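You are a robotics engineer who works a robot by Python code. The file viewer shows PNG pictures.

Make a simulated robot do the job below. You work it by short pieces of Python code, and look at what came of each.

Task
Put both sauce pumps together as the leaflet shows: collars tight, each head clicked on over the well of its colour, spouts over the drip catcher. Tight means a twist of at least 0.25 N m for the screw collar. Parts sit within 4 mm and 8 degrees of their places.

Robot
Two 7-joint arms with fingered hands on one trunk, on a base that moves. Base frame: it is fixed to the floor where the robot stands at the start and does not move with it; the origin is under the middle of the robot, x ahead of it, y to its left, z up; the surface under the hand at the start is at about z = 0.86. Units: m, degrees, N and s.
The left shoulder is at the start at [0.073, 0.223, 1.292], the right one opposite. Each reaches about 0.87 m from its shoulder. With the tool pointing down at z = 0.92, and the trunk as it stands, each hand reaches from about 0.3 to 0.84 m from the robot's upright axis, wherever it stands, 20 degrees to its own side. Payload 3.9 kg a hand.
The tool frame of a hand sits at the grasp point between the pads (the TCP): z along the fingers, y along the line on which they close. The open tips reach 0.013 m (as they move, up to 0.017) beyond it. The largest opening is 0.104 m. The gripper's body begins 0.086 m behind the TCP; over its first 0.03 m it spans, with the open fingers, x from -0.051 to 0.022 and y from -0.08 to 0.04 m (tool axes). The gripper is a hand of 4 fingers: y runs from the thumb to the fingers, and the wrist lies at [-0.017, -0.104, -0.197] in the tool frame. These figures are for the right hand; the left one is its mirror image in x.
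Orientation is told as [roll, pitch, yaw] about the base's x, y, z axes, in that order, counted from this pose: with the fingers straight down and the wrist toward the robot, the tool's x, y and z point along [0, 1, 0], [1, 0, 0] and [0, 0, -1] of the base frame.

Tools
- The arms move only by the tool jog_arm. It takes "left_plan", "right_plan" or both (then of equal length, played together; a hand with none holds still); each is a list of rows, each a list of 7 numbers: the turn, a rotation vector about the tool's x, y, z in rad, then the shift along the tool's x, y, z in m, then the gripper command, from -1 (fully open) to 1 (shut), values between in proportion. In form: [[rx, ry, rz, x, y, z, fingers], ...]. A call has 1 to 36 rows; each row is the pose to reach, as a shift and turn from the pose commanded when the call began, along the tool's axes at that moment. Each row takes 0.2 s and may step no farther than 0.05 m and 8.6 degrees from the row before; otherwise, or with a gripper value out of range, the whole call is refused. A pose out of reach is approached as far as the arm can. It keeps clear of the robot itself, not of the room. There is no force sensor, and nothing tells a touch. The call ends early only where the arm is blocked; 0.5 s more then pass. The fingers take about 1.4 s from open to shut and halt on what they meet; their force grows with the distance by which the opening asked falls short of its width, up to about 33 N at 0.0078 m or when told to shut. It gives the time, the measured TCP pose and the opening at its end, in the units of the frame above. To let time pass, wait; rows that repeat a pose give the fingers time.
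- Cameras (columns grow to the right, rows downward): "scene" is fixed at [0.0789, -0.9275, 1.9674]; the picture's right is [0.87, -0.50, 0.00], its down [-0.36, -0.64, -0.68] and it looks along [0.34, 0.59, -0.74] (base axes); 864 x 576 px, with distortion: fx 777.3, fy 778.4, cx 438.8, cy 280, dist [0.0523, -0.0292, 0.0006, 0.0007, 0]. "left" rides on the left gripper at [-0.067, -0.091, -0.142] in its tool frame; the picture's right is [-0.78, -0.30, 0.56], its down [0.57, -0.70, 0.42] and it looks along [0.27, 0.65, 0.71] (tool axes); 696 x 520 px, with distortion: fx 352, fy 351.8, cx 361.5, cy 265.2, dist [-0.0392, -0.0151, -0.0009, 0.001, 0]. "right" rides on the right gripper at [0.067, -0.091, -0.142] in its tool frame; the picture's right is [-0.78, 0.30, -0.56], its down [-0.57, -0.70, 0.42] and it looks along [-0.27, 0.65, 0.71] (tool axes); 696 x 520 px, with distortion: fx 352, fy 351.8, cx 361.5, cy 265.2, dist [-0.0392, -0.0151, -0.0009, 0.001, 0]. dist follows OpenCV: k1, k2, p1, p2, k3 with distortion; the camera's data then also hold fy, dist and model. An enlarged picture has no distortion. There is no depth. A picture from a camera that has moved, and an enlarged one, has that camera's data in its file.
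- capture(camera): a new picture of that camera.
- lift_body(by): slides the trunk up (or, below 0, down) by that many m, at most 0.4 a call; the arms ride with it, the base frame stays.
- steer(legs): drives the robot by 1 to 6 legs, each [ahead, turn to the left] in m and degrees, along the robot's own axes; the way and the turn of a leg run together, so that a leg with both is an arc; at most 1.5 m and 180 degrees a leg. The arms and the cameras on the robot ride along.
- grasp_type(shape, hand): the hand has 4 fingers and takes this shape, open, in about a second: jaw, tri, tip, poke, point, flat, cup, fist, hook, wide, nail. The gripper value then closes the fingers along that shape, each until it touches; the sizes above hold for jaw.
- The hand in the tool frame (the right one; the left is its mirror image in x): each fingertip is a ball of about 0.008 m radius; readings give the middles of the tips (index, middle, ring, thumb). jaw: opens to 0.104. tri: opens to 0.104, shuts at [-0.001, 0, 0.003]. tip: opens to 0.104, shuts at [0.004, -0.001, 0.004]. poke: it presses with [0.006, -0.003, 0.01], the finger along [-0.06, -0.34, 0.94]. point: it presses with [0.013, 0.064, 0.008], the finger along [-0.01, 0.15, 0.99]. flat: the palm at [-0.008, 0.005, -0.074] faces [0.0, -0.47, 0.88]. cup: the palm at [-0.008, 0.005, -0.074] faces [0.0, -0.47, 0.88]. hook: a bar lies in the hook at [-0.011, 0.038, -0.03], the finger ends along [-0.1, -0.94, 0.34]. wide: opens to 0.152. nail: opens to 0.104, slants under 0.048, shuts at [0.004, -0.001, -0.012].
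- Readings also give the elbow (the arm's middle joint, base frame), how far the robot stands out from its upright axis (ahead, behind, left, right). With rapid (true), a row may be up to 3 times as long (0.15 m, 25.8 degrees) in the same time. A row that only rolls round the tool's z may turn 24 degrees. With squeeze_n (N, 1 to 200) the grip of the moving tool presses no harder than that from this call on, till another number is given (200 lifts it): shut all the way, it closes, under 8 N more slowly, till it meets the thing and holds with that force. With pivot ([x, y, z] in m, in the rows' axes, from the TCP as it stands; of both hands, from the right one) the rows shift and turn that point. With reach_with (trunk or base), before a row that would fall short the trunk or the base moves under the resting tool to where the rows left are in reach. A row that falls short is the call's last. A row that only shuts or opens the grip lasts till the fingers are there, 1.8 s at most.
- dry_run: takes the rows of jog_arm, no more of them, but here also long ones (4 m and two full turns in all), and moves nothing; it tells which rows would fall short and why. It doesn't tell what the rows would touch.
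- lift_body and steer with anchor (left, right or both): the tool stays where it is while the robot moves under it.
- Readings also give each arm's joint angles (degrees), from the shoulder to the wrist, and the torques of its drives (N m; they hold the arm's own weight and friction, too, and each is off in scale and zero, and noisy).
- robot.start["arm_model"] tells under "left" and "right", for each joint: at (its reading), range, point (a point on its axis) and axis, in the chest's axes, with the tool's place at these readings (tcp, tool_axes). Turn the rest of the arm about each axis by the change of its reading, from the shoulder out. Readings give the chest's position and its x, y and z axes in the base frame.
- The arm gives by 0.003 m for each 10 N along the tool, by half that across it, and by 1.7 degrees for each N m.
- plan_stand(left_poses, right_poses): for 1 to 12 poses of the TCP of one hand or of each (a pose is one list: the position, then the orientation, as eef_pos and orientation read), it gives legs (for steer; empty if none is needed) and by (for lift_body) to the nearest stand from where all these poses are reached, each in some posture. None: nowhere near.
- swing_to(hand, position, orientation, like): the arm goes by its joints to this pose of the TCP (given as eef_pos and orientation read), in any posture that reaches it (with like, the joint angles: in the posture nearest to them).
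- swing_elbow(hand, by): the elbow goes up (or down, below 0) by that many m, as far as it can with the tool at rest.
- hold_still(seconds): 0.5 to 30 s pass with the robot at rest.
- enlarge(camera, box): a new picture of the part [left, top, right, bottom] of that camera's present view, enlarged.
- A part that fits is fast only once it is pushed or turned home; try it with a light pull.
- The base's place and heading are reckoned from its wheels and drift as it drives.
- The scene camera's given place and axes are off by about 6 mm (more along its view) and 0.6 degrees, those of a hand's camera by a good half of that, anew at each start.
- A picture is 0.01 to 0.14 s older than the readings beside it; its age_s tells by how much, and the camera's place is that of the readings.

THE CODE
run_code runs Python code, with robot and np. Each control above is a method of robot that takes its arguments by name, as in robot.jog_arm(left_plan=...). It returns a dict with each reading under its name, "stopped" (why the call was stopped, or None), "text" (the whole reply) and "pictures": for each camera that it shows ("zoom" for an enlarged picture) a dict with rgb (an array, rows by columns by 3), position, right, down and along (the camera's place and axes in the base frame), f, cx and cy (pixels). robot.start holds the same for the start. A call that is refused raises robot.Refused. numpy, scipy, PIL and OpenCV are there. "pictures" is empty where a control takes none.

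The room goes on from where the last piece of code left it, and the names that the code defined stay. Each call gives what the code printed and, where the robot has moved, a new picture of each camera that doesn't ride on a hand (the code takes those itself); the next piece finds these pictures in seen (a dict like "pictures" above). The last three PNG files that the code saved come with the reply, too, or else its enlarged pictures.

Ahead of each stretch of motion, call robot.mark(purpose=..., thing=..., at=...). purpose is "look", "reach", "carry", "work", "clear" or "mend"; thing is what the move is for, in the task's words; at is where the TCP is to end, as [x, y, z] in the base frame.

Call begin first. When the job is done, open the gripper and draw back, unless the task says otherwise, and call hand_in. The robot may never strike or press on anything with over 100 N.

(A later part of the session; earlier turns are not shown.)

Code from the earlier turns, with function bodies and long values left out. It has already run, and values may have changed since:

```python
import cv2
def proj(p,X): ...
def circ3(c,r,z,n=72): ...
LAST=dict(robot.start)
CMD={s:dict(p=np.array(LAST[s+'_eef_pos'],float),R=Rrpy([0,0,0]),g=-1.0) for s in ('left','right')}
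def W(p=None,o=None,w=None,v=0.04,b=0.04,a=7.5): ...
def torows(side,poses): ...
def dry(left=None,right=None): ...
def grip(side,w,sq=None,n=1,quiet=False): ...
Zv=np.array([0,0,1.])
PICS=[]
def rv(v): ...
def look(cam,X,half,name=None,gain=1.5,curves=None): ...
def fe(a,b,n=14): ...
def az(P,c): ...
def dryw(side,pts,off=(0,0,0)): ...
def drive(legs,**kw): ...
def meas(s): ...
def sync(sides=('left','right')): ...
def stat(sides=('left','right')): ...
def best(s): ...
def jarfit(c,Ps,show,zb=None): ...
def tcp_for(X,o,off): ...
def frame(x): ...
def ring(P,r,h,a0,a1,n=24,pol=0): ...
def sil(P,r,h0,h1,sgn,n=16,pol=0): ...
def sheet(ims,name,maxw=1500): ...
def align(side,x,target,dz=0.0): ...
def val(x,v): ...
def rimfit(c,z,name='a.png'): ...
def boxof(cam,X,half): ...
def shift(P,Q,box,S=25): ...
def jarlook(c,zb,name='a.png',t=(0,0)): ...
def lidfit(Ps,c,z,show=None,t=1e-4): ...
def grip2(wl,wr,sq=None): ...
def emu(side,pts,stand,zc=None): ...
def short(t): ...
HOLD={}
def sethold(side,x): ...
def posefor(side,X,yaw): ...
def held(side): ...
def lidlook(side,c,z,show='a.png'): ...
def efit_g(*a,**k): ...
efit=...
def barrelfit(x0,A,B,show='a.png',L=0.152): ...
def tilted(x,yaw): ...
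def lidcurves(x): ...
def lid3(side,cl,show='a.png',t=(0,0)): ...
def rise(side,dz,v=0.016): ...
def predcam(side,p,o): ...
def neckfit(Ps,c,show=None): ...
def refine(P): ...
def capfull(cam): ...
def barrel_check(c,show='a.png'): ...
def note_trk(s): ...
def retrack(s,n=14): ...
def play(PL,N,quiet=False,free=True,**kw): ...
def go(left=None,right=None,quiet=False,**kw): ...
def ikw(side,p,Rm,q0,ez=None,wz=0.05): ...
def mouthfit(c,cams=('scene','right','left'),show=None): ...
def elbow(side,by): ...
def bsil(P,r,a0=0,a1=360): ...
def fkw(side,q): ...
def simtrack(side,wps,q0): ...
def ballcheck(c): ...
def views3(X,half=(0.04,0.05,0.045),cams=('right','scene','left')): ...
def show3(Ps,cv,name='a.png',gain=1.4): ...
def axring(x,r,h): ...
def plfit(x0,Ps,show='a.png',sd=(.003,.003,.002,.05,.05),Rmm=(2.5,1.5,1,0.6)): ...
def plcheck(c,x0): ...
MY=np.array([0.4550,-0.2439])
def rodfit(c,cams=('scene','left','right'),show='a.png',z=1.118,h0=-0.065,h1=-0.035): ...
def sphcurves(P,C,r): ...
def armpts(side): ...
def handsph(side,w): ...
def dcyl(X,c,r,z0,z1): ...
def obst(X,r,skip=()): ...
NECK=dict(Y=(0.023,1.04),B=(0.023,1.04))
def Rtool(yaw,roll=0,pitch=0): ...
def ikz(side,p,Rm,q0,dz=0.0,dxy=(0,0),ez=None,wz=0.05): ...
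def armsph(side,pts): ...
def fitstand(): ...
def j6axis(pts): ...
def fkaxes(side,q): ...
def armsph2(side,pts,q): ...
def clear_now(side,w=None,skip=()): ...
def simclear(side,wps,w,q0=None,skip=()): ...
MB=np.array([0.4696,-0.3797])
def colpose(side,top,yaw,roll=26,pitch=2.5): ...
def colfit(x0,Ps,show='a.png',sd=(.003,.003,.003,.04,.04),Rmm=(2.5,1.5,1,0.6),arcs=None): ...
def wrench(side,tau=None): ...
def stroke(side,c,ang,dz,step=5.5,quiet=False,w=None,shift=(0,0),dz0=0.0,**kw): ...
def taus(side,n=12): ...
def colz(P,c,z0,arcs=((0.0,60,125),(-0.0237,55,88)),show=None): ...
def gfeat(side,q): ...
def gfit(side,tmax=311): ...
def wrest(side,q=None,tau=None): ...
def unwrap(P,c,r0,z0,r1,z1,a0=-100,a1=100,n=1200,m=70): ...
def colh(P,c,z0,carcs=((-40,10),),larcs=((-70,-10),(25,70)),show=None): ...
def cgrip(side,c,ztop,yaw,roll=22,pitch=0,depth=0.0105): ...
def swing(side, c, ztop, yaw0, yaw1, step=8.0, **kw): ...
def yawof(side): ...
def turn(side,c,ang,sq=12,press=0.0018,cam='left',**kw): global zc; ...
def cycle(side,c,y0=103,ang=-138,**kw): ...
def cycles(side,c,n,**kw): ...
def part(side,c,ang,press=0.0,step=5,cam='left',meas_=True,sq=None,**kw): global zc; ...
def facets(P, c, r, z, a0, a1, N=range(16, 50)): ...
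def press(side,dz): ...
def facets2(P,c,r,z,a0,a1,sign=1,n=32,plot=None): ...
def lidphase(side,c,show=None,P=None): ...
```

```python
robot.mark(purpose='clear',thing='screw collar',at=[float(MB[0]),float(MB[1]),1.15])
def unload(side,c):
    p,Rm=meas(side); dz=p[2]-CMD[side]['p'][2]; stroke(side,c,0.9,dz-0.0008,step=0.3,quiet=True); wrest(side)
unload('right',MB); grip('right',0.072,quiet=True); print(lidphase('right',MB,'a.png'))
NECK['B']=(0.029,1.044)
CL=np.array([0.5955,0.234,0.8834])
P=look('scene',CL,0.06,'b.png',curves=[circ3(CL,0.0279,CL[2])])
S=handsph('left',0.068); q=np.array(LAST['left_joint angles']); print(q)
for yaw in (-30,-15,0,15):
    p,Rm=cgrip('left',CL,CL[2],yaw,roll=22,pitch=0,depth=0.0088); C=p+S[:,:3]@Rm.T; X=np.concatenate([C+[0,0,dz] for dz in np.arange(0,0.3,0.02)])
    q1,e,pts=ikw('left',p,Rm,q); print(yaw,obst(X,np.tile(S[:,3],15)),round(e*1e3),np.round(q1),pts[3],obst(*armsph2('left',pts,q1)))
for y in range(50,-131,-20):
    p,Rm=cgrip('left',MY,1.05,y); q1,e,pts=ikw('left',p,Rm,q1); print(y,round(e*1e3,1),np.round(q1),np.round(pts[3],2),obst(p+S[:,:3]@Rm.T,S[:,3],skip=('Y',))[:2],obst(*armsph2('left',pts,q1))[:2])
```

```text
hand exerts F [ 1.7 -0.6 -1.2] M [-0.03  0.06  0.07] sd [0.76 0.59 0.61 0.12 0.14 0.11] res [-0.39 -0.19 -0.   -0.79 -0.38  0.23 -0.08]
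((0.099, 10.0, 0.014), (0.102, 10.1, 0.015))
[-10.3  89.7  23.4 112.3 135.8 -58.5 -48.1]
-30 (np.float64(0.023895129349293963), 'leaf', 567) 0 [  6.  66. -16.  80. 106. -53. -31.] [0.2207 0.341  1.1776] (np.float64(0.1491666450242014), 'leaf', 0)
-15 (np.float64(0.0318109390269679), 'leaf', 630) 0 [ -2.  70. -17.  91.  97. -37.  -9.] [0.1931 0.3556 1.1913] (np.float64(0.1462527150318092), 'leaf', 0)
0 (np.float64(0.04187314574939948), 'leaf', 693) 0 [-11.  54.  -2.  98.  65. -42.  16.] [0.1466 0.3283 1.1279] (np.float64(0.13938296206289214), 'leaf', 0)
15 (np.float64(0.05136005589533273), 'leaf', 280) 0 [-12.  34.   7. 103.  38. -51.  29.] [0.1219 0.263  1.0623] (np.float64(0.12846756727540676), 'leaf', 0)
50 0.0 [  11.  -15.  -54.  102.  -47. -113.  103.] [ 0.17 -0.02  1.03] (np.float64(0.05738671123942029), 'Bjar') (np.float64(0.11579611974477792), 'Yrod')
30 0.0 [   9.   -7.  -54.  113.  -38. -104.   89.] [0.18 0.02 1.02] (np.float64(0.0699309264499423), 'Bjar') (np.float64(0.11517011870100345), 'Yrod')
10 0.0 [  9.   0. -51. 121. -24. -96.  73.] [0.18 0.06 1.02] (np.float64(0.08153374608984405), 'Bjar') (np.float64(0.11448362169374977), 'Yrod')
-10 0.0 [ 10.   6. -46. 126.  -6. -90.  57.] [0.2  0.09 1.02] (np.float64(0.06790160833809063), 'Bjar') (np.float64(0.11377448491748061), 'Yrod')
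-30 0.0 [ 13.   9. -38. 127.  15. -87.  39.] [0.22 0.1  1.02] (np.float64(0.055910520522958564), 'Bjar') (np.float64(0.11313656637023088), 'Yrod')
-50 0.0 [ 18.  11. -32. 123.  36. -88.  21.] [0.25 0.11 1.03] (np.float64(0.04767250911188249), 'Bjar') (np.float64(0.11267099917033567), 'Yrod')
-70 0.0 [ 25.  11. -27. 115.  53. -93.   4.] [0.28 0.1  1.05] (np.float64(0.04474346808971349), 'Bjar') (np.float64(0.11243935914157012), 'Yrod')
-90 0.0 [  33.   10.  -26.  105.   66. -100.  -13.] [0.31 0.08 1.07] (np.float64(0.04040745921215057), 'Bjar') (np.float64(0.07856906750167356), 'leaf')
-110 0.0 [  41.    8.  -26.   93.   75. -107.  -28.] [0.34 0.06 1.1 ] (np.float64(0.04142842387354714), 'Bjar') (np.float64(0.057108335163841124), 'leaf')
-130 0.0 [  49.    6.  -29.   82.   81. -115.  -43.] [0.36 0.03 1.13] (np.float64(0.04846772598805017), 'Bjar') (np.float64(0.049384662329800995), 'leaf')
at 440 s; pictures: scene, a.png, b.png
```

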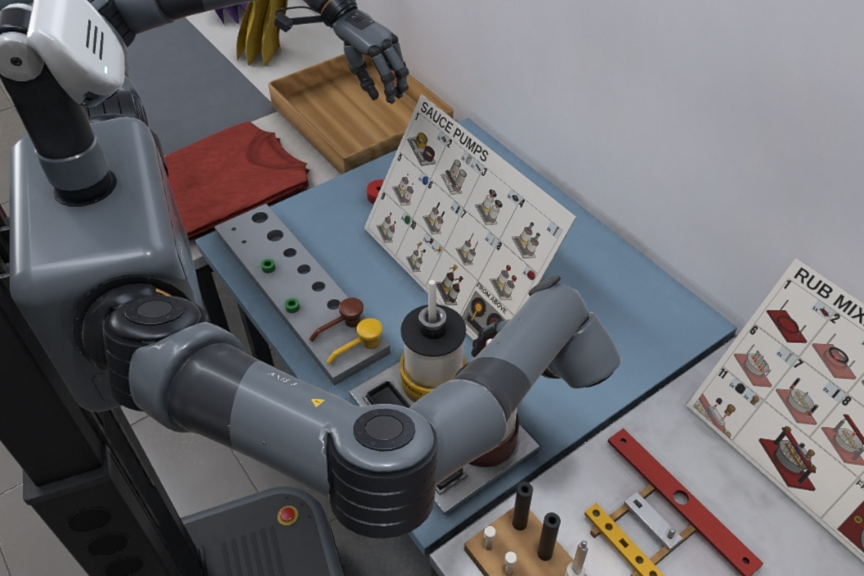

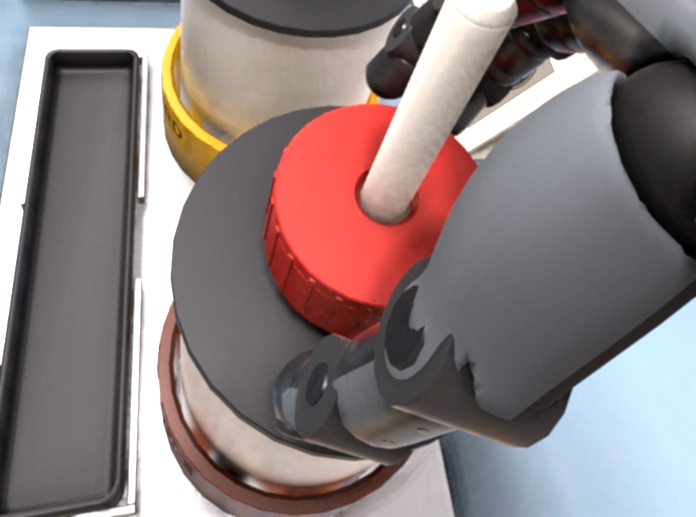

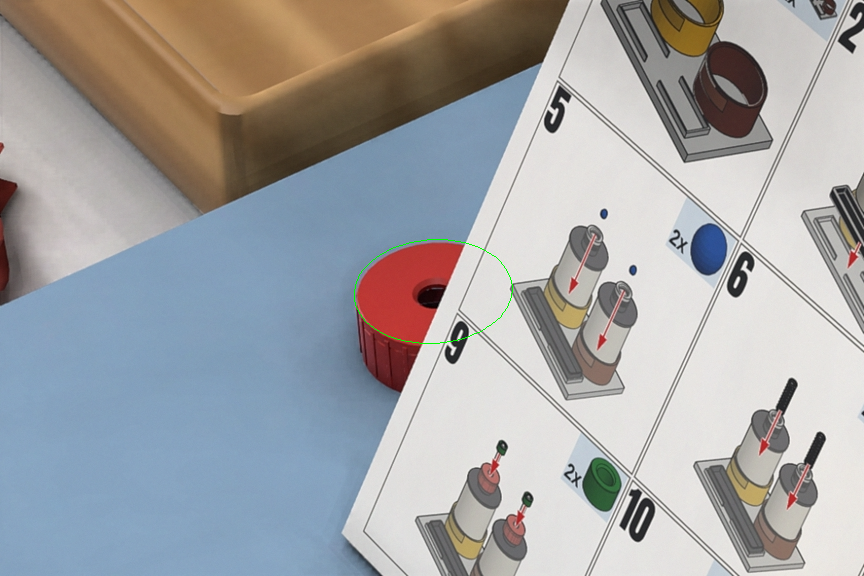

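```python
E=[ring(P,0.0279,0,185,340),ring(P,0.0084,0,185,340,n=10)]
xl=efit([*CL,0,0],[.002,.002,1e-5,1e-5,1e-5],E,Rmm=(1.5,1,0.6)); CL=xl[:3].copy(); print(CL)
OBSR=([0.37,-0.53,1.16],[0,-20,65])
pr=CMD['right']['p'].copy()
wr=[W(pr+[0,0,0.125],v=0.018,b=0.008),W(OBSR[0],OBSR[1],v=0.035)]
gl,RL=cgrip('left',CL,CL[2],-10,roll=22,pitch=0,depth=0.0090)
print('tips',(np.array([[-0.0094,0.036,0.004],[0.0103,0.036,0.004],[0,-0.036,0.003]])@RL.T+gl)[:,2]-0.86)
wl=[W([0.575,0.255,1.19],Rtool(-35,-12,-6),w=0.068,v=0.035,b=0.05),W(gl+[0,0.012,0.12],RL,v=0.035,b=0.03),W(gl+[0,0,0.035],RL,v=0.014)]
simclear('right',wr,0.072); simclear('left',wl,0.068); dry(left=wl,right=wr)
Pp=predcam('right',*OBSR); print(proj(Pp,np.array([[*MY,1.02],[*MY,1.15],[*MB,1.04],[*MB,1.118]])),Pp['position'])
```

```text
edges med|r| mm [(23, 0.08), (9, 0.21)]
[0.5955 0.2324 0.8834]
tips [0.0176 0.0102 0.015 ]
hand (6, 'Bneck') arm (118, 'Brod') ik 0.0 q end [ 83. 120. -90. 112. 164. -67. -86.] elbow [-0.0105 -0.6078  1.4058]
hand (45, 'leaf') arm (151, 'leaf') ik 0.0 q end [ -4.  79. -18.  99.  96. -30.   4.] elbow [0.1885 0.3705 1.2345]
18 rows: every row is in reach
left fingertips at the last pose, as now bent (base frame): [[0.618, 0.216, 0.913], [0.622, 0.234, 0.905], [0.598, 0.279, 0.952], [0.57, 0.234, 0.91]]
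right fingertips at the last pose, as now bent (base frame): [[0.376, -0.489, 1.172], [0.396, -0.498, 1.172], [0.384, -0.568, 1.21], [0.35, -0.57, 1.143]]
[[289.1161 228.771 ]
 [348.2457 154.1337]
 [324.3298 300.3312]
 [370.132  253.8442]] [ 0.2553 -0.6173  1.2601]
at 440 s; pictures: scene
```

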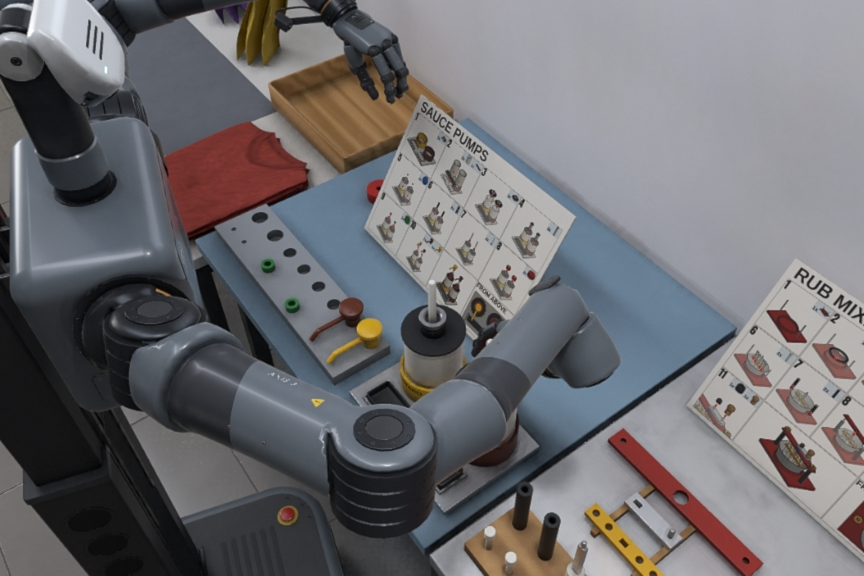

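```python
for cand in (([0.37,-0.52,1.15],[0,-15,35]),([0.39,-0.54,1.13],[10,-15,35]),([0.40,-0.55,1.12],[0,-20,30]),([0.38,-0.53,1.12],[0,-20,20]),([0.42,-0.56,1.12],[0,-15,45])):
    wr=[W(pr+[0,0,0.125],v=0.018,b=0.008),W(cand[0],cand[1],v=0.035)]; print(cand); simclear('right',wr,0.072)
    Pp=predcam('right',*cand); print(np.round(proj(Pp,np.array([[*MY,1.02],[*MY,1.15],[*MB,1.04]]))).tolist(),Pp['position'])
```

```text
([0.37, -0.52, 1.15], [0, -15, 35])
hand (6, 'Bneck') arm (118, 'Brod') ik 0.0 q end [ 84. 135. -90. 135. 144. -38. -52.] elbow [-0.0794 -0.5751  1.4069]
[[190.0, 158.0], [244.0, 50.0], [269.0, 242.0]] [ 0.2346 -0.533   1.2608]
([0.39, -0.54, 1.13], [10, -15, 35])
hand (6, 'Bneck') arm (118, 'Brod') ik 0.0 q end [ 81. 124. -92. 120. 155. -46. -59.] elbow [-0.0258 -0.6021  1.4074]
[[191.0, 167.0], [223.0, 50.0], [268.0, 236.0]] [ 0.2668 -0.5748  1.25  ]
([0.4, -0.55, 1.12], [0, -20, 30])
hand (6, 'Bneck') arm (118, 'Brod') ik 0.0 q end [ 83. 129. -96. 127. 153. -30. -63.] elbow [-0.0522 -0.5912  1.4055]
[[121.0, 120.0], [177.0, -11.0], [216.0, 206.0]] [ 0.256  -0.5558  1.2201]
([0.38, -0.53, 1.12], [0, -20, 20])
hand (6, 'Bneck') arm (118, 'Brod') ik 0.0 q end [ 78. 138. -95. 142. 135. -17. -42.] elbow [-0.0875 -0.5666  1.4142]
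[[91.0, 122.0], [148.0, -22.0], [213.0, 212.0]] [ 0.2372 -0.5107  1.2201]
([0.42, -0.56, 1.12], [0, -15, 45])
hand (6, 'Bneck') arm (118, 'Brod') ik 0.0 q end [ 79. 117. -90. 114. 155. -46. -71.] elbow [ 0.0036 -0.6122  1.4046]
[[193.0, 118.0], [250.0, 3.0], [253.0, 199.0]] [ 0.2889 -0.5963  1.2308]
at 440 s; pictures: none, as the robot has not moved
```

```python
OBSR=([0.385,-0.535,1.14],[5,-15,35])
wr=[W(pr+[0,0,0.125],v=0.016,b=0.006),W(OBSR[0],OBSR[1],v=0.035)]
robot.mark(purpose='reach',thing='screw collar',at=list(map(float,gl)))
go(left=wl,right=wr); clear_now('left'); clear_now('right')
Pl=look('left',CL,0.06); x=efit([*CL,0,0],[.002,.002,1e-4,1e-5,1e-5],[ring(Pl,0.0279,0,20,160),ring(Pl,0.0084,0,0,355)],Rmm=(2,1.2,0.6),show='a.png'); print(x)
Pr=look('right',[0.46,-0.31,1.05],0.13,'b.png',curves=[circ3(MY,0.0208,1.0393),circ3(MB,0.0279,1.043)])
```

```text
left pos [0.5954 0.2327 0.9131] o [-22.    0.1 -10. ] w 0.0676 err mm [-0.3 -0.6  0.3] deg [0.  0.1 0. ]
   q [-2.5, 82.4, -22.5, 99.1, 99.2, -27.5, 3.8] elbow [0.1925, 0.3713, 1.2459] tau [7.64, 18.18, 6.77, 1.27, -0.41, 0.46, -0.21]
right pos [ 0.3849 -0.5358  1.1402] o [  4.9 -15.   35.2] w 0.0719 err mm [-0.1 -0.8  0.2] deg [-0.1 -0.1  0.2]
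   q [79.6, 128.2, -88.3, 125.9, 151.9, -42.1, -57.7] elbow [-0.0495, -0.5923, 1.4135] tau [4.88, 3.4, 7.75, -0.89, -0.13, 0.2, 0.11]
t 443.9 chest z 1.2979 stopped None
clear hand 69 ('leaf', 28) arm 151 ('leaf', 0)
clear hand 121 ('Brod', 0) arm 320 ('Brod', 1)
edges med|r| mm [(23, 0.12), (24, 0.08)]
[ 0.5956  0.2326  0.8834  0.     -0.    ]
at 444 s; pictures: scene, a.png, b.png
```

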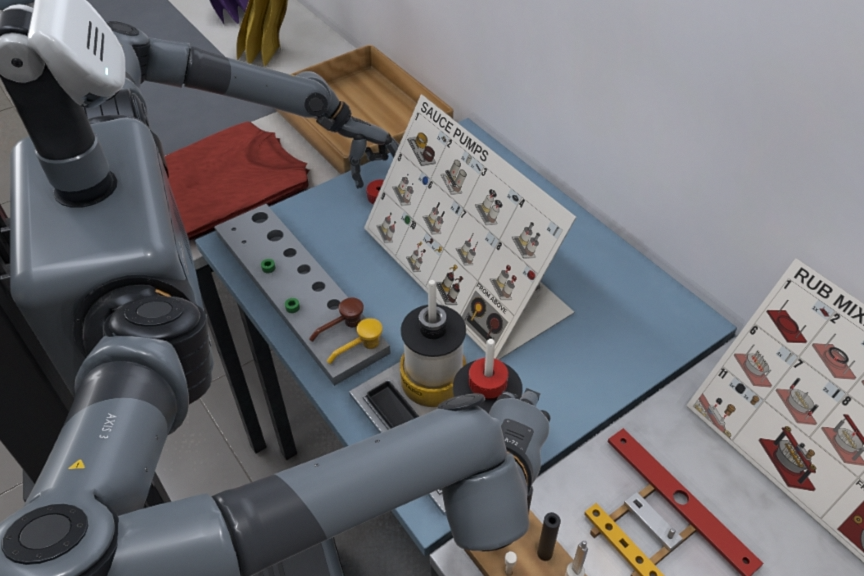

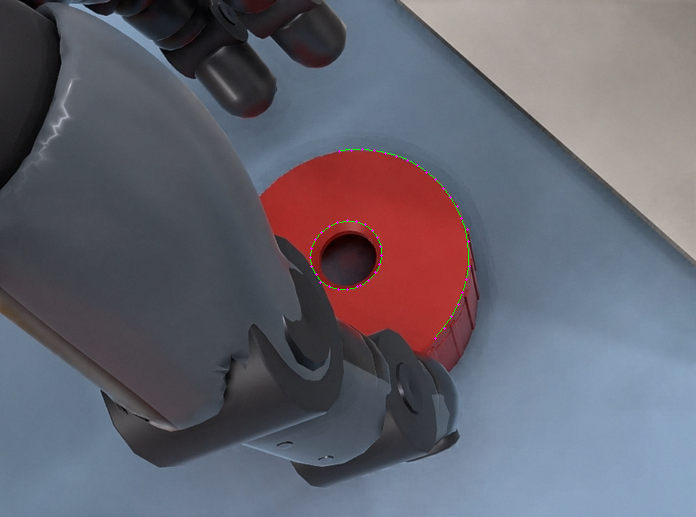

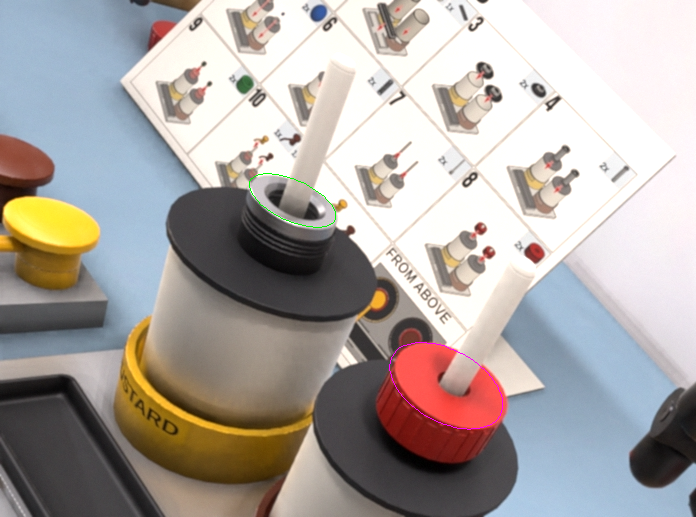

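```python
go(left=[W(gl+[0.0002,0.0003,0],RL,v=0.008)])
p,Rm=best('left'); print('collar centre in tool',Rm.T@(CL-[0,0,0.009]-p)*1e3,'tips z',((np.array(LAST['left_fingertips'])@Rm.T+p)[:,2]-0.86)*1e3)
grip('left',0.0,12)
Pl=look('left',CL,0.05,'a.png',curves=[circ3(CL,0.0279,CL[2])])
sethold('left',np.r_[CL,0,0])
mY=mouthfit(MY,cams=('scene','right')); print(mY)
Ps=[look(c,[*MY,1.09],0.045) for c in ('scene','right')]
E=[e for P in Ps for e in (sil(P,0.006,-0.06,-0.005,1),sil(P,0.006,-0.06,-0.005,-1),ring(P,0.0042,0,130,230))]
xr=efit([*MY,1.118,0,0],[.002,.002,.001,.02,.02],E,Rmm=(2,1.2,0.8),show='b.png',gain=1.1); print('rod',xr,np.degrees(xr[3:5]))
```

```text
left pos [0.5945 0.2336 0.8775] o [-22.1   0.1 -10. ] w 0.0676 err mm [-1.4 -0.  -0.3] deg [-0.1  0.1  0. ]
   q [0.0, 77.6, -26.0, 94.6, 98.3, -26.8, 0.3] elbow [0.2004, 0.366, 1.2267] tau [7.48, 17.26, 6.5, 1.3, -0.3, 0.36, -0.29]
t 445.5 chest z 1.2984 stopped None
collar centre in tool [0.3586 0.8338 4.3027] tips z [18.5856 10.9582 57.2736 16.191 ]
left pos [0.5942 0.2338 0.8772] o [-22.1   0.2 -10. ] w 0.0491 err mm [-1.7  0.2 -0.6] deg [-0.1  0.2  0. ]
   q [-0.1, 77.6, -26.1, 94.7, 98.3, -26.8, 0.3] elbow [0.2004, 0.366, 1.2267] tau [8.22, 17.08, 6.63, 1.31, -0.3, 0.4, -0.28]
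t 446.8 chest z 1.2984 stopped None
   tips [[-0.0099, 0.0321, 0.004], [0.0113, 0.0315, 0.0041], [0.0304, -0.0069, -0.0563], [0.0002, -0.0339, 0.003]]
in hand [-3.305   1.1923 -4.2567] [-0.3758 -0.0031 -0.9267]
edges med|r| mm [(19, 0.07), (24, 0.1), (15, 0.24), (23, 0.19)]
[ 0.4553 -0.2437  1.039   0.0005  0.0001]
edges med|r| mm [(14, 0.39), (16, 0.38), (24, 0.18), (16, 0.15), (16, 0.34), (24, 0.03)]
rod [ 0.4553 -0.2438  1.1183  0.0041  0.0081] [0.2368 0.466 ]
at 447 s; pictures: scene, a.png, b.png
```

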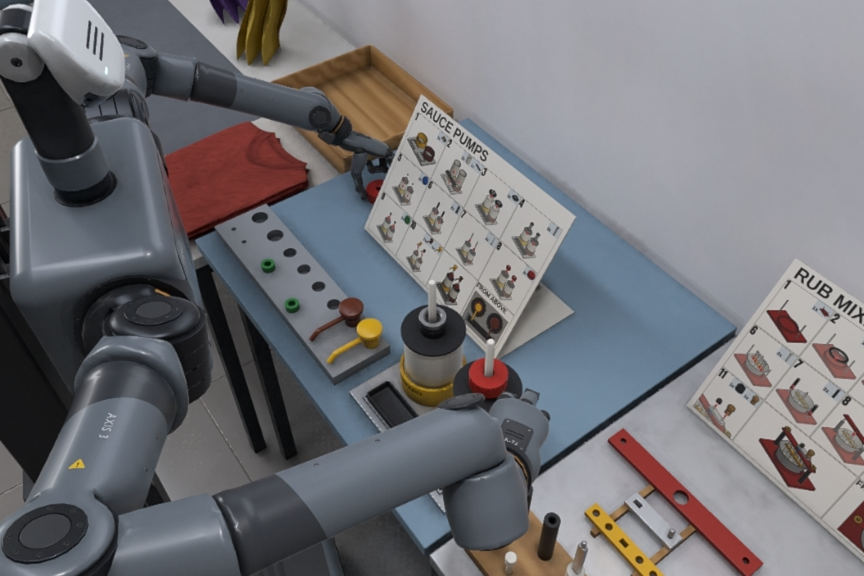

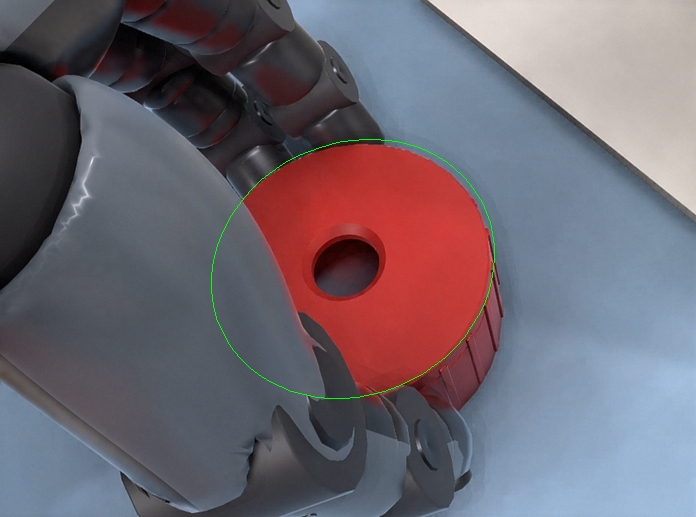

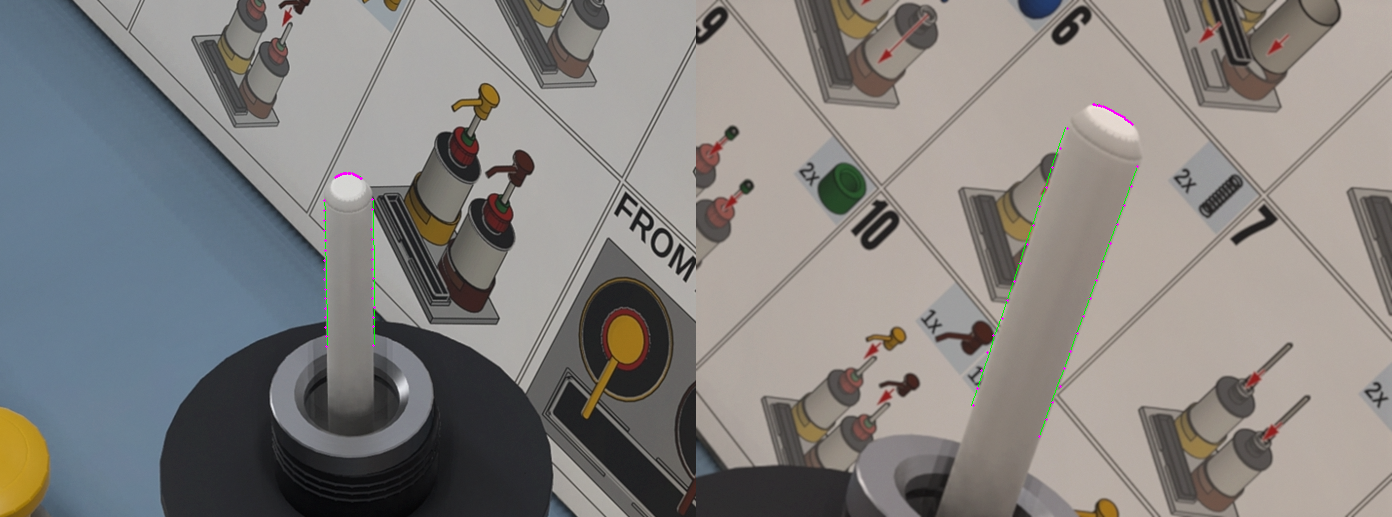

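```python
MY=np.array([0.4552,-0.2437])
x=efit([*CL,0,0],[.002,.002,1e-4,1e-5,1e-5],[ring(Pl,0.0279,0,30,150),ring(Pl,0.0084,0,0,355)],Rmm=(2,1.2,0.6)); sethold('left',x)
def colpose(side,top,yaw,roll=22,pitch=0):
    off,ax=HOLD[side]; R0_=Rtool(yaw,roll if side=='right' else -roll,pitch); a=R0_@ax; rot=np.cross(a,Zv); rot=rot/(np.linalg.norm(rot)+1e-12)*np.arccos(np.clip(a[2],-1,1))
    Rm=rv(rot)@R0_; return np.asarray(top,float)-Rm@off,Rm
p0=CMD['left']['p'].copy(); pa,Ra=colpose('left',[0.53,0.235,1.07],-15); pm,Rm_=colpose('left',[0.485,0.02,1.17],-5); pb,Rb=colpose('left',[*MY,1.178],25); pc,Rc_=colpose('left',[*MY,1.152],25)
wl=[W(p0+[0,0.002,0.06],v=0.016,b=0.03),W(pa,Ra,v=0.035,b=0.07),W(pm,Rm_,v=0.04,b=0.07),W(pb,Rb,v=0.035,b=0.018,a=6),W(pc,Rc_,v=0.007)]
q1=simclear('left',wl,0.05)
pts=[(pa,Ra),(pm,Rm_),(pb,Rb),colpose('left',[*MY,1.05],25)]+[colpose('left',[*MY,1.05],y) for y in range(10,-126,-15)]+[colpose('left',[*MY,1.05],y) for y in range(-95,56,15)]
print(robot.dry_run(left_plan=torows('left',[(p,Rm,1.0) for p,Rm in pts]))['text'][:400])
for y in list(range(40,-121,-20)):
    p,Rm=cgrip('left',MY,1.05,y); q1,e,P_=ikw('left',p,Rm,q1); print(y,round(e*1e3,1),np.round(q1),np.round(P_[3],2),obst(*armsph2('left',P_,q1))[:2])
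```

```text
edges med|r| mm [(21, 0.07), (24, 0.05)]
in hand [-2.0283  0.761  -4.772 ] [-0.3758 -0.0031 -0.9267]
hand (24, 'Yrod') arm (145, 'leaf') ik 73.7 q end [-66. 147.  75. 144.  55. -63. 151.] elbow [0.3254 0.2307 1.4443]
left hand would fall short: row 2, 3, 4, 5, 6, 7, 8, 9, 10, 11, 12, 13, 14, 15, 16, 17, 18, 19, 20, 21, 22, 23, 24, 25 (row 2: joint 1, 4 at its end (1 is at the shoulder); short by 0.061 m and 3.0 degrees; the last pose is in reach with the trunk moved by -0.05 m; with reach_with the robot looks for a place from which the rows are in reach)
left fingertips at the last pose, as now bent (base fram
40 127.1 [-66. 147.  60. 144.  47. -55. 166.] [0.33 0.23 1.44] (np.float64(0.19557209835659298), 'Yrod')
20 103.2 [-66. 147.  56. 143.  35. -48. 156.] [0.33 0.24 1.44] (np.float64(0.1941796409576758), 'Yrod')
0 83.0 [-66. 147.  53. 140.  26. -38. 146.] [0.33 0.24 1.43] (np.float64(0.19099357880529325), 'Yrod')
-20 69.9 [-66. 147.  51. 135.  20. -26. 135.] [0.33 0.24 1.43] (np.float64(0.18717472714287436), 'Yrod')
-40 67.5 [-66. 147.  51. 131.  24. -13. 115.] [0.33 0.24 1.43] (np.float64(0.18566358508117026), 'Yrod')
-60 73.9 [-66. 147.  56. 132.  70.  -6.  59.] [0.33 0.24 1.44] (np.float64(0.18642113747271516), 'Yrod')
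-80 92.5 [-66. 147.  64. 130. 115. -12.   4.] [0.33 0.23 1.44] (np.float64(0.1725054080501779), 'leaf')
-100 117.4 [-66. 147.  69. 125. 142. -24. -35.] [0.33 0.23 1.44] (np.float64(0.16748775277034564), 'leaf')
-120 142.8 [-66. 147.  71. 123. 148. -33. -55.] [0.33 0.23 1.44] (np.float64(0.16951339164729487), 'leaf')
at 447 s; pictures: scene
```

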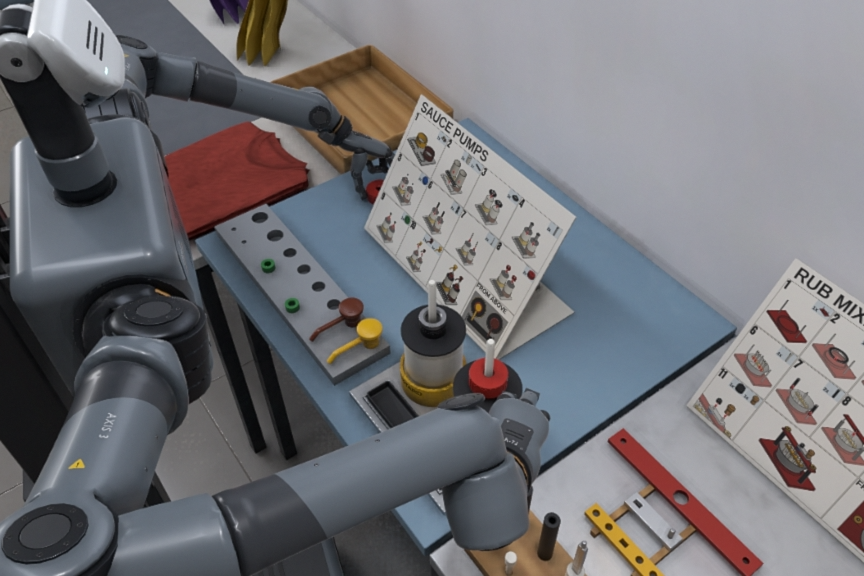

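```python
def tryp(ya,ym,yb,yc,zm=1.12,xm=0.51):
    pa,Ra=colpose('left',[0.545,0.235,1.04],ya); pm,Rm_=colpose('left',[xm,0.0,zm],ym); pb,Rb=colpose('left',[MY[0]+0.01,MY[1]+0.04,1.175],yb); pb2,Rb2=colpose('left',[*MY,1.172],yc); pc,Rc_=colpose('left',[*MY,1.152],yc)
    wl=[W(p0+[0,0.002,0.06],v=0.016,b=0.03),W(pa,Ra,v=0.035,b=0.07),W(pm,Rm_,v=0.04,b=0.07),W(pb,Rb,v=0.035,b=0.015,a=7),W(pb2,Rb2,v=0.02,b=0.005,a=7),W(pc,Rc_,v=0.007)]
    print((ya,ym,yb,yc),end=' '); q1=simclear('left',wl,0.05)
    pts=[(pa,Ra),(pm,Rm_),(pb,Rb),(pb2,Rb2),colpose('left',[*MY,1.05],yc)]+[colpose('left',[*MY,1.05],y) for y in np.linspace(yc,-110,7)[1:]]+[colpose('left',[*MY,1.05],y) for y in np.linspace(-110,25,7)[1:]]
    print('   ',robot.dry_run(left_plan=torows('left',[(p,Rm,1.0) for p,Rm in pts]))['text'].split('\n')[0][:300]); return wl,q1
for a in ((-30,-55,-30,0),(-30,-60,-50,-20),(-35,-70,-40,15)):
    wl,q1=tryp(*a)
    o=[]
    for y in list(range(a[3],-111,-15))+list(range(-100,31,15)):
        p,Rm=cgrip('left',MY,1.05,y); q1,e,P_=ikw('left',p,Rm,q1)
        if y in(-105,-110,-100,20,-40,-45): print('      ',y,round(e*1e3,1),np.round(q1),np.round(P_[3],2))
```

```text
(-30, -55, -30, 0) hand (24, 'Yrod') arm (124, 'leaf') ik 0.0 q end [ 58.  41. -61. 138.  33. -97. 111.] elbow [0.4027 0.173  1.2086]
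    every row is in reach
       -45 0.0 [ 57.  56. -72. 129.  49. -47.  65.] [0.38 0.24 1.24]
       -105 0.0 [ 64.  38. -60.  98. 110. -71. -25.] [0.42 0.15 1.23]
       -100 0.0 [ 63.  41. -61. 101. 108. -68. -20.] [0.41 0.16 1.23]
       -40 0.0 [ 44.  49. -61. 130.  43. -58.  63.] [0.36 0.23 1.17]
       20 0.0 [  39.   24.  -68.  126.    3. -108.  118.] [0.34 0.13 1.1 ]
(-30, -60, -50, -20) hand (24, 'Yrod') arm (115, 'leaf') ik 0.0 q end [ 54.  47. -55. 138.  42. -81.  90.] elbow [0.3885 0.2082 1.2087]
    every row is in reach
       -110 0.0 [ 61.  34. -55.  95. 107. -79. -28.] [0.41 0.14 1.21]
       -100 0.0 [ 59.  38. -55. 101. 103. -72. -18.] [0.41 0.16 1.21]
       -40 0.0 [ 38.  45. -55. 129.  42. -63.  59.] [0.34 0.22 1.15]
       20 0.0 [  34.   21.  -65.  124.   -2. -108.  112.] [0.32 0.12 1.08]
(-35, -70, -40, 15) hand (24, 'Yrod') arm (98, 'leaf') ik 0.0 q end [  61.   34.  -64.  135.   31. -111.  126.] elbow [0.4108 0.1358 1.2053]
    every row is in reach
       -45 0.0 [ 62.  58. -78. 129.  49. -43.  68.] [0.39 0.24 1.26]
       -105 0.0 [ 67.  40. -63.  98. 112. -69. -26.] [0.42 0.15 1.24]
       -100 0.0 [ 66.  42. -64. 101. 110. -65. -21.] [0.42 0.16 1.24]
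       -40 0.0 [ 47.  51. -64. 130.  43. -56.  66.] [0.36 0.24 1.19]
       20 0.0 [  42.   26.  -70.  126.    6. -107.  121.] [0.35 0.13 1.11]
at 447 s; pictures: scene
```

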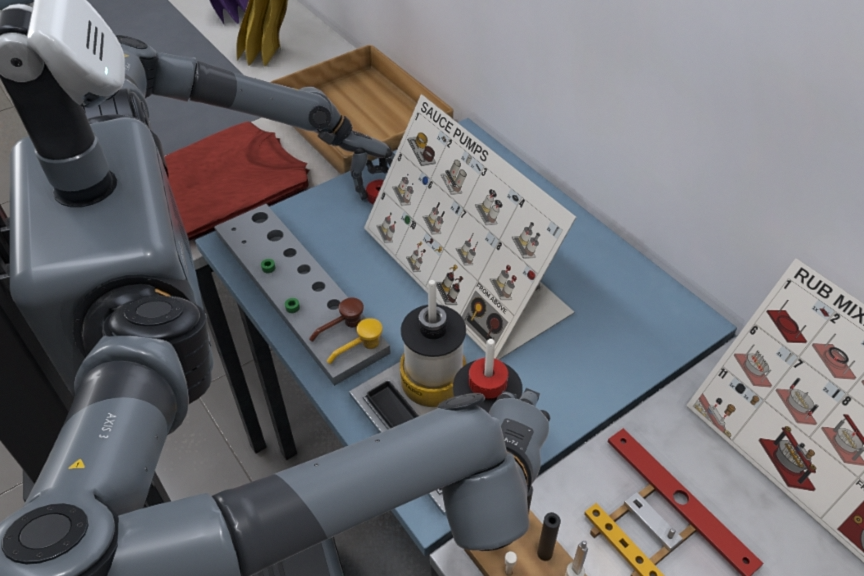

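```python
wl,q1=tryp(-30,-55,-30,0)
robot.mark(purpose='carry',thing='screw collar',at=[float(MY[0]),float(MY[1]),1.047])
go(left=wl); clear_now('left')
x0=held('left'); print(x0)
Ps=[look(c,x0[:3]-[0,0,0.015],0.05) for c in ('left','right','scene')]
arcsL={'left':[(0.0279,0,10,140),(0.0084,0,0,355),(0.0279,-0.0237,50,90)],'right':[(0.0279,0,60,120),(0.0279,-0.0237,20,85)],'scene':[(0.0279,0,60,150),(0.0279,-0.0237,-20,70),(0.0084,0,0,355)]}
show3(Ps,[axring(x0,0.0279,0),axring(x0,0.0279,-0.0237),axring(x0,0.0084,0),circ3(MY,0.006,1.116)],'a.png')
```

```text
(-30, -55, -30, 0) hand (24, 'Yrod') arm (124, 'leaf') ik 0.0 q end [ 58.  41. -61. 138.  33. -97. 111.] elbow [0.4027 0.173  1.2086]
    every row is in reach
left pos [ 0.4527 -0.2425  1.1471] o [-22.    0.1  -0.2] w 0.0472 err mm [-1.7  1.1  0.3] deg [ 0.1 -0.1 -0.2]
   q [61.0, 42.9, -63.0, 138.6, 34.9, -95.8, 113.6] elbow [0.4084, 0.177, 1.2252] tau [11.95, 2.88, 5.96, 1.76, -1.01, 0.06, -0.26]
t 452.6 chest z 1.2975 stopped None
clear hand 22 ('Yrod', 8) arm 191 ('Yrod', 0)
[ 0.453  -0.2434  1.1531 -0.0008 -0.0029]
at 453 s; pictures: scene, a.png
```

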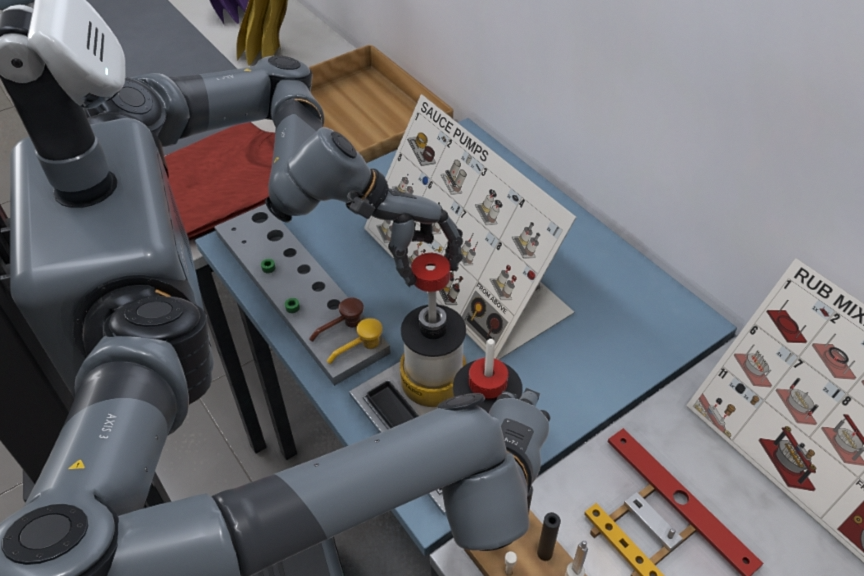

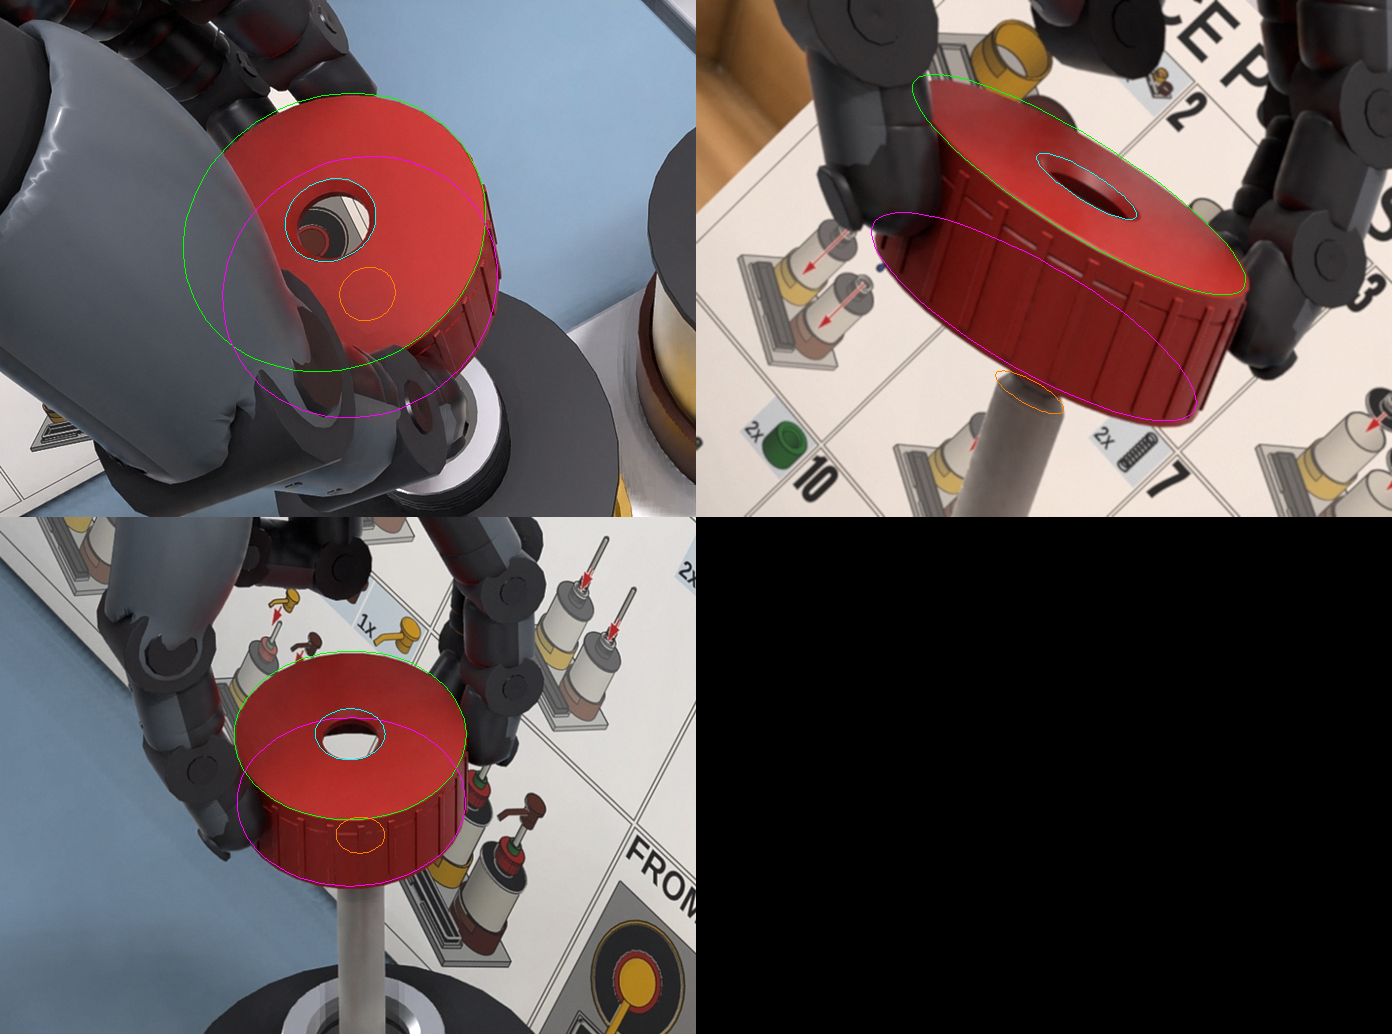

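```python
arcsL={'left':[(0.0279,0,10,140),(0.0084,0,0,355)],'right':[(0.0279,0,100,200),(0.0279,-0.0237,-60,70)],'scene':[(0.0279,0,95,260),(0.0279,-0.0237,-50,70),(0.0084,0,-80,80)]}
x=colfit(x0,Ps,arcs=arcsL,show=None)
# part of the offset is tracking error that fades on a small move
p,Rm=align('left',x,MY,1.1275-x[2]); p=p+np.array([-0.0007,0.0003,0])
go(left=[W(p,Rm,v=0.007)])
x0=np.array([*MY,1.1275,0,0]); Ps=[look(c,x0[:3]-[0,0,0.012],0.045) for c in ('left','right','scene')]
x=colfit(x0,Ps,arcs=arcsL)
P=look('left',x0[:3],0.018,'b.png',gain=1.2,curves=[axring(x,0.0084,0),axring(xr,0.0042,0)])
```

```text
edges med|r| mm [(14, 0.03), (46, 0.05), (9, 0.15), (18, 0.05), (20, 0.14), (17, 0.1), (6, 0.35)]
collar [ 0.4532 -0.2434  1.1524 -0.0023 -0.0143] [-0.1338 -0.8181]
left pos [ 0.4526 -0.2436  1.1226] o [-22.9   0.2  -0.1] w 0.0472 err mm [-3.1  0.1  0.7] deg [-0.  -0.1 -0.1]
   q [58.0, 43.4, -66.2, 138.0, 29.8, -92.4, 114.2] elbow [0.3978, 0.1828, 1.2135] tau [11.04, 2.78, 5.8, 2.42, -1.11, 0.1, -0.19]
t 453.8 chest z 1.2975 stopped None
edges med|r| mm [(12, 0.15), (36, 0.19), None, (17, 0.07), (23, 0.07), (15, 0.16), (6, 0.21)]
collar [ 0.4541 -0.2438  1.1279  0.0095  0.0166] [0.5441 0.9504]
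at 454 s; pictures: scene, a.png, b.png
```

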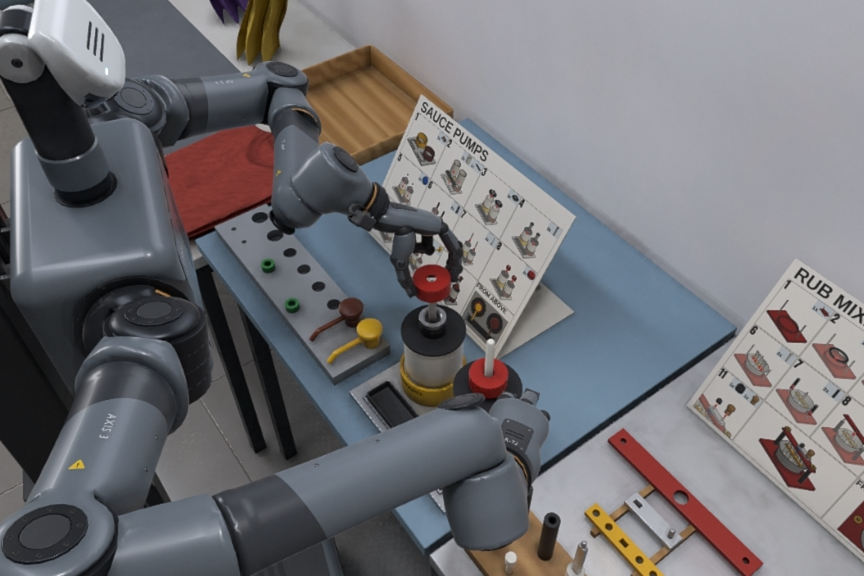

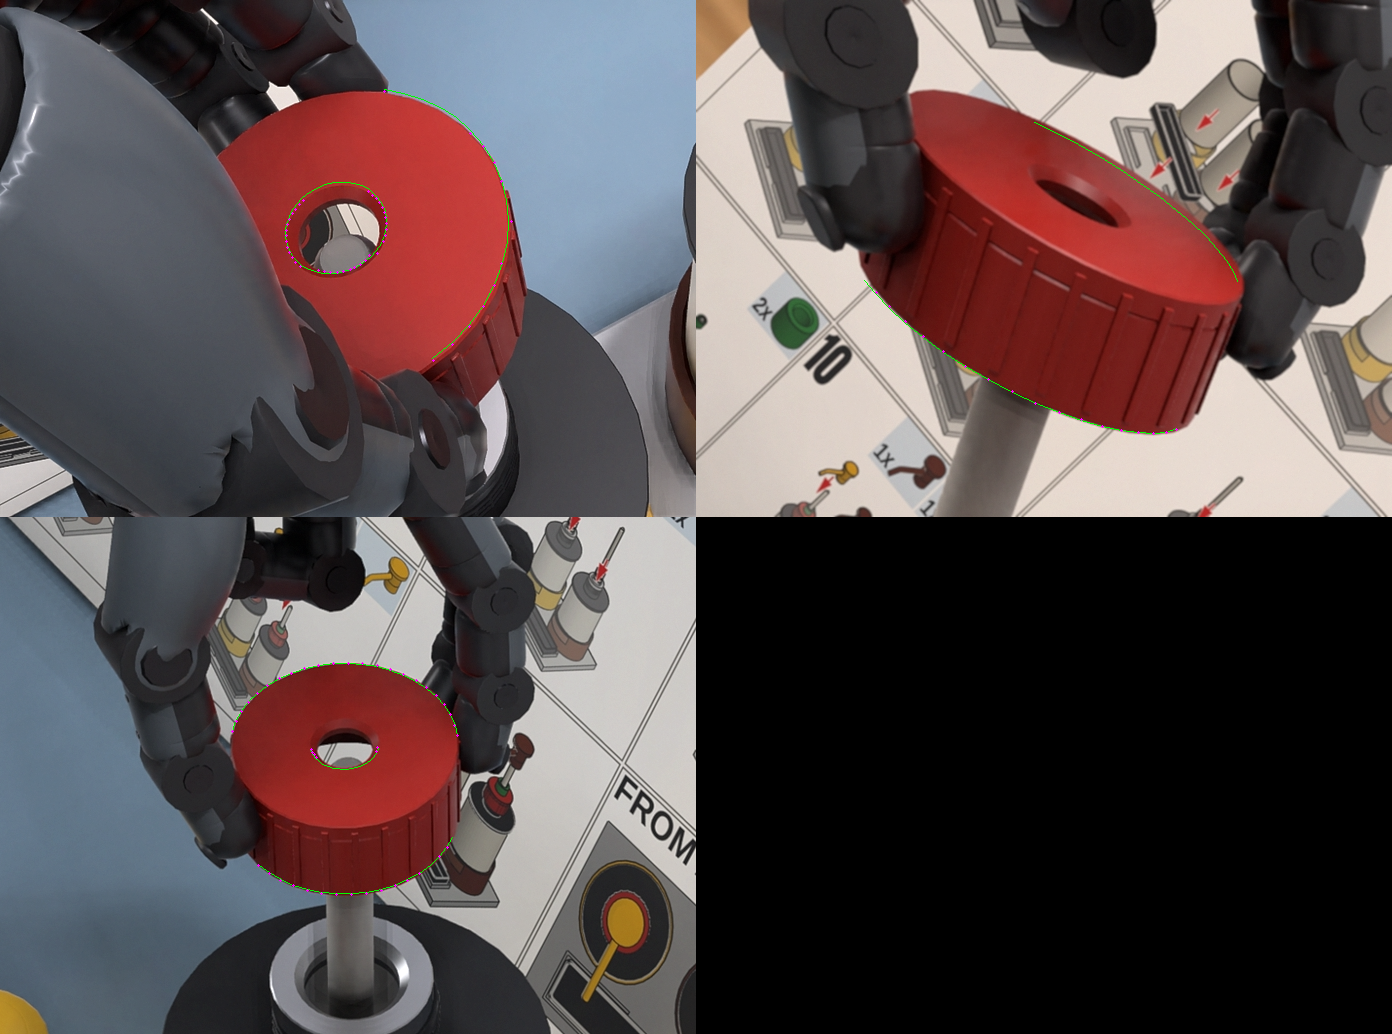

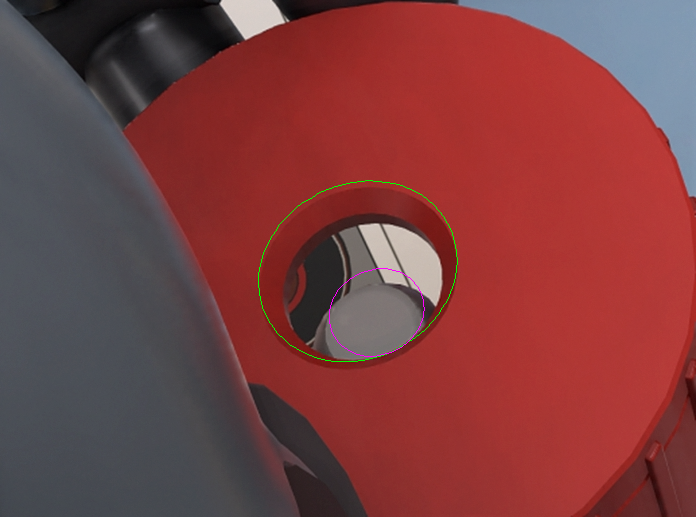

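```python
p=CMD['left']['p'].copy()
go(left=[W(p+[0,0,-0.016],v=0.004,b=0.002),W(p+[0,0,1.067-x[2]],v=0.008)]); wrest('left')
x0=np.array([*MY,1.067,0,0]); Ps=[look(c,x0[:3]-[0,0,0.012],0.048) for c in ('left','right','scene')]
arcsL={'left':[(0.0279,0,10,140)],'right':[(0.0279,0,100,160),(0.0279,-0.0237,-60,70)],'scene':[(0.0279,0,95,160),(0.0279,0,200,260),(0.0279,-0.0237,-50,70),(0.0084,0,-80,80)]}
x=colfit(x0,Ps,arcs=arcsL)
```

```text
left pos [ 0.4531 -0.244   1.0614] o [-23.    0.2  -0.3] w 0.0472 err mm [-2.6 -0.3  0.4] deg [-0.1 -0.1 -0.3]
   q [53.0, 43.5, -74.0, 134.5, 19.6, -86.1, 115.6] elbow [0.3868, 0.1903, 1.1882] tau [11.01, 2.27, 5.72, 2.92, -1.12, 0.1, -0.22]
t 456.3 chest z 1.2989 stopped None
hand exerts F [ 0.4 -1.2 -0.8] M [-0.   -0.14  0.09] sd [0.6  0.92 0.54 0.14 0.1  0.12] res [-0.15 -0.43 -0.15 -0.24 -0.11  0.06  0.04]
edges med|r| mm [(15, 0.2), (5, 0.36), (17, 0.14), (7, 0.06), (8, 0.07), (16, 0.11), (3, 0.13)]
collar [ 0.4542 -0.2441  1.0675 -0.0011  0.0018] [-0.0633  0.1058]
at 456 s; pictures: scene, a.png
```

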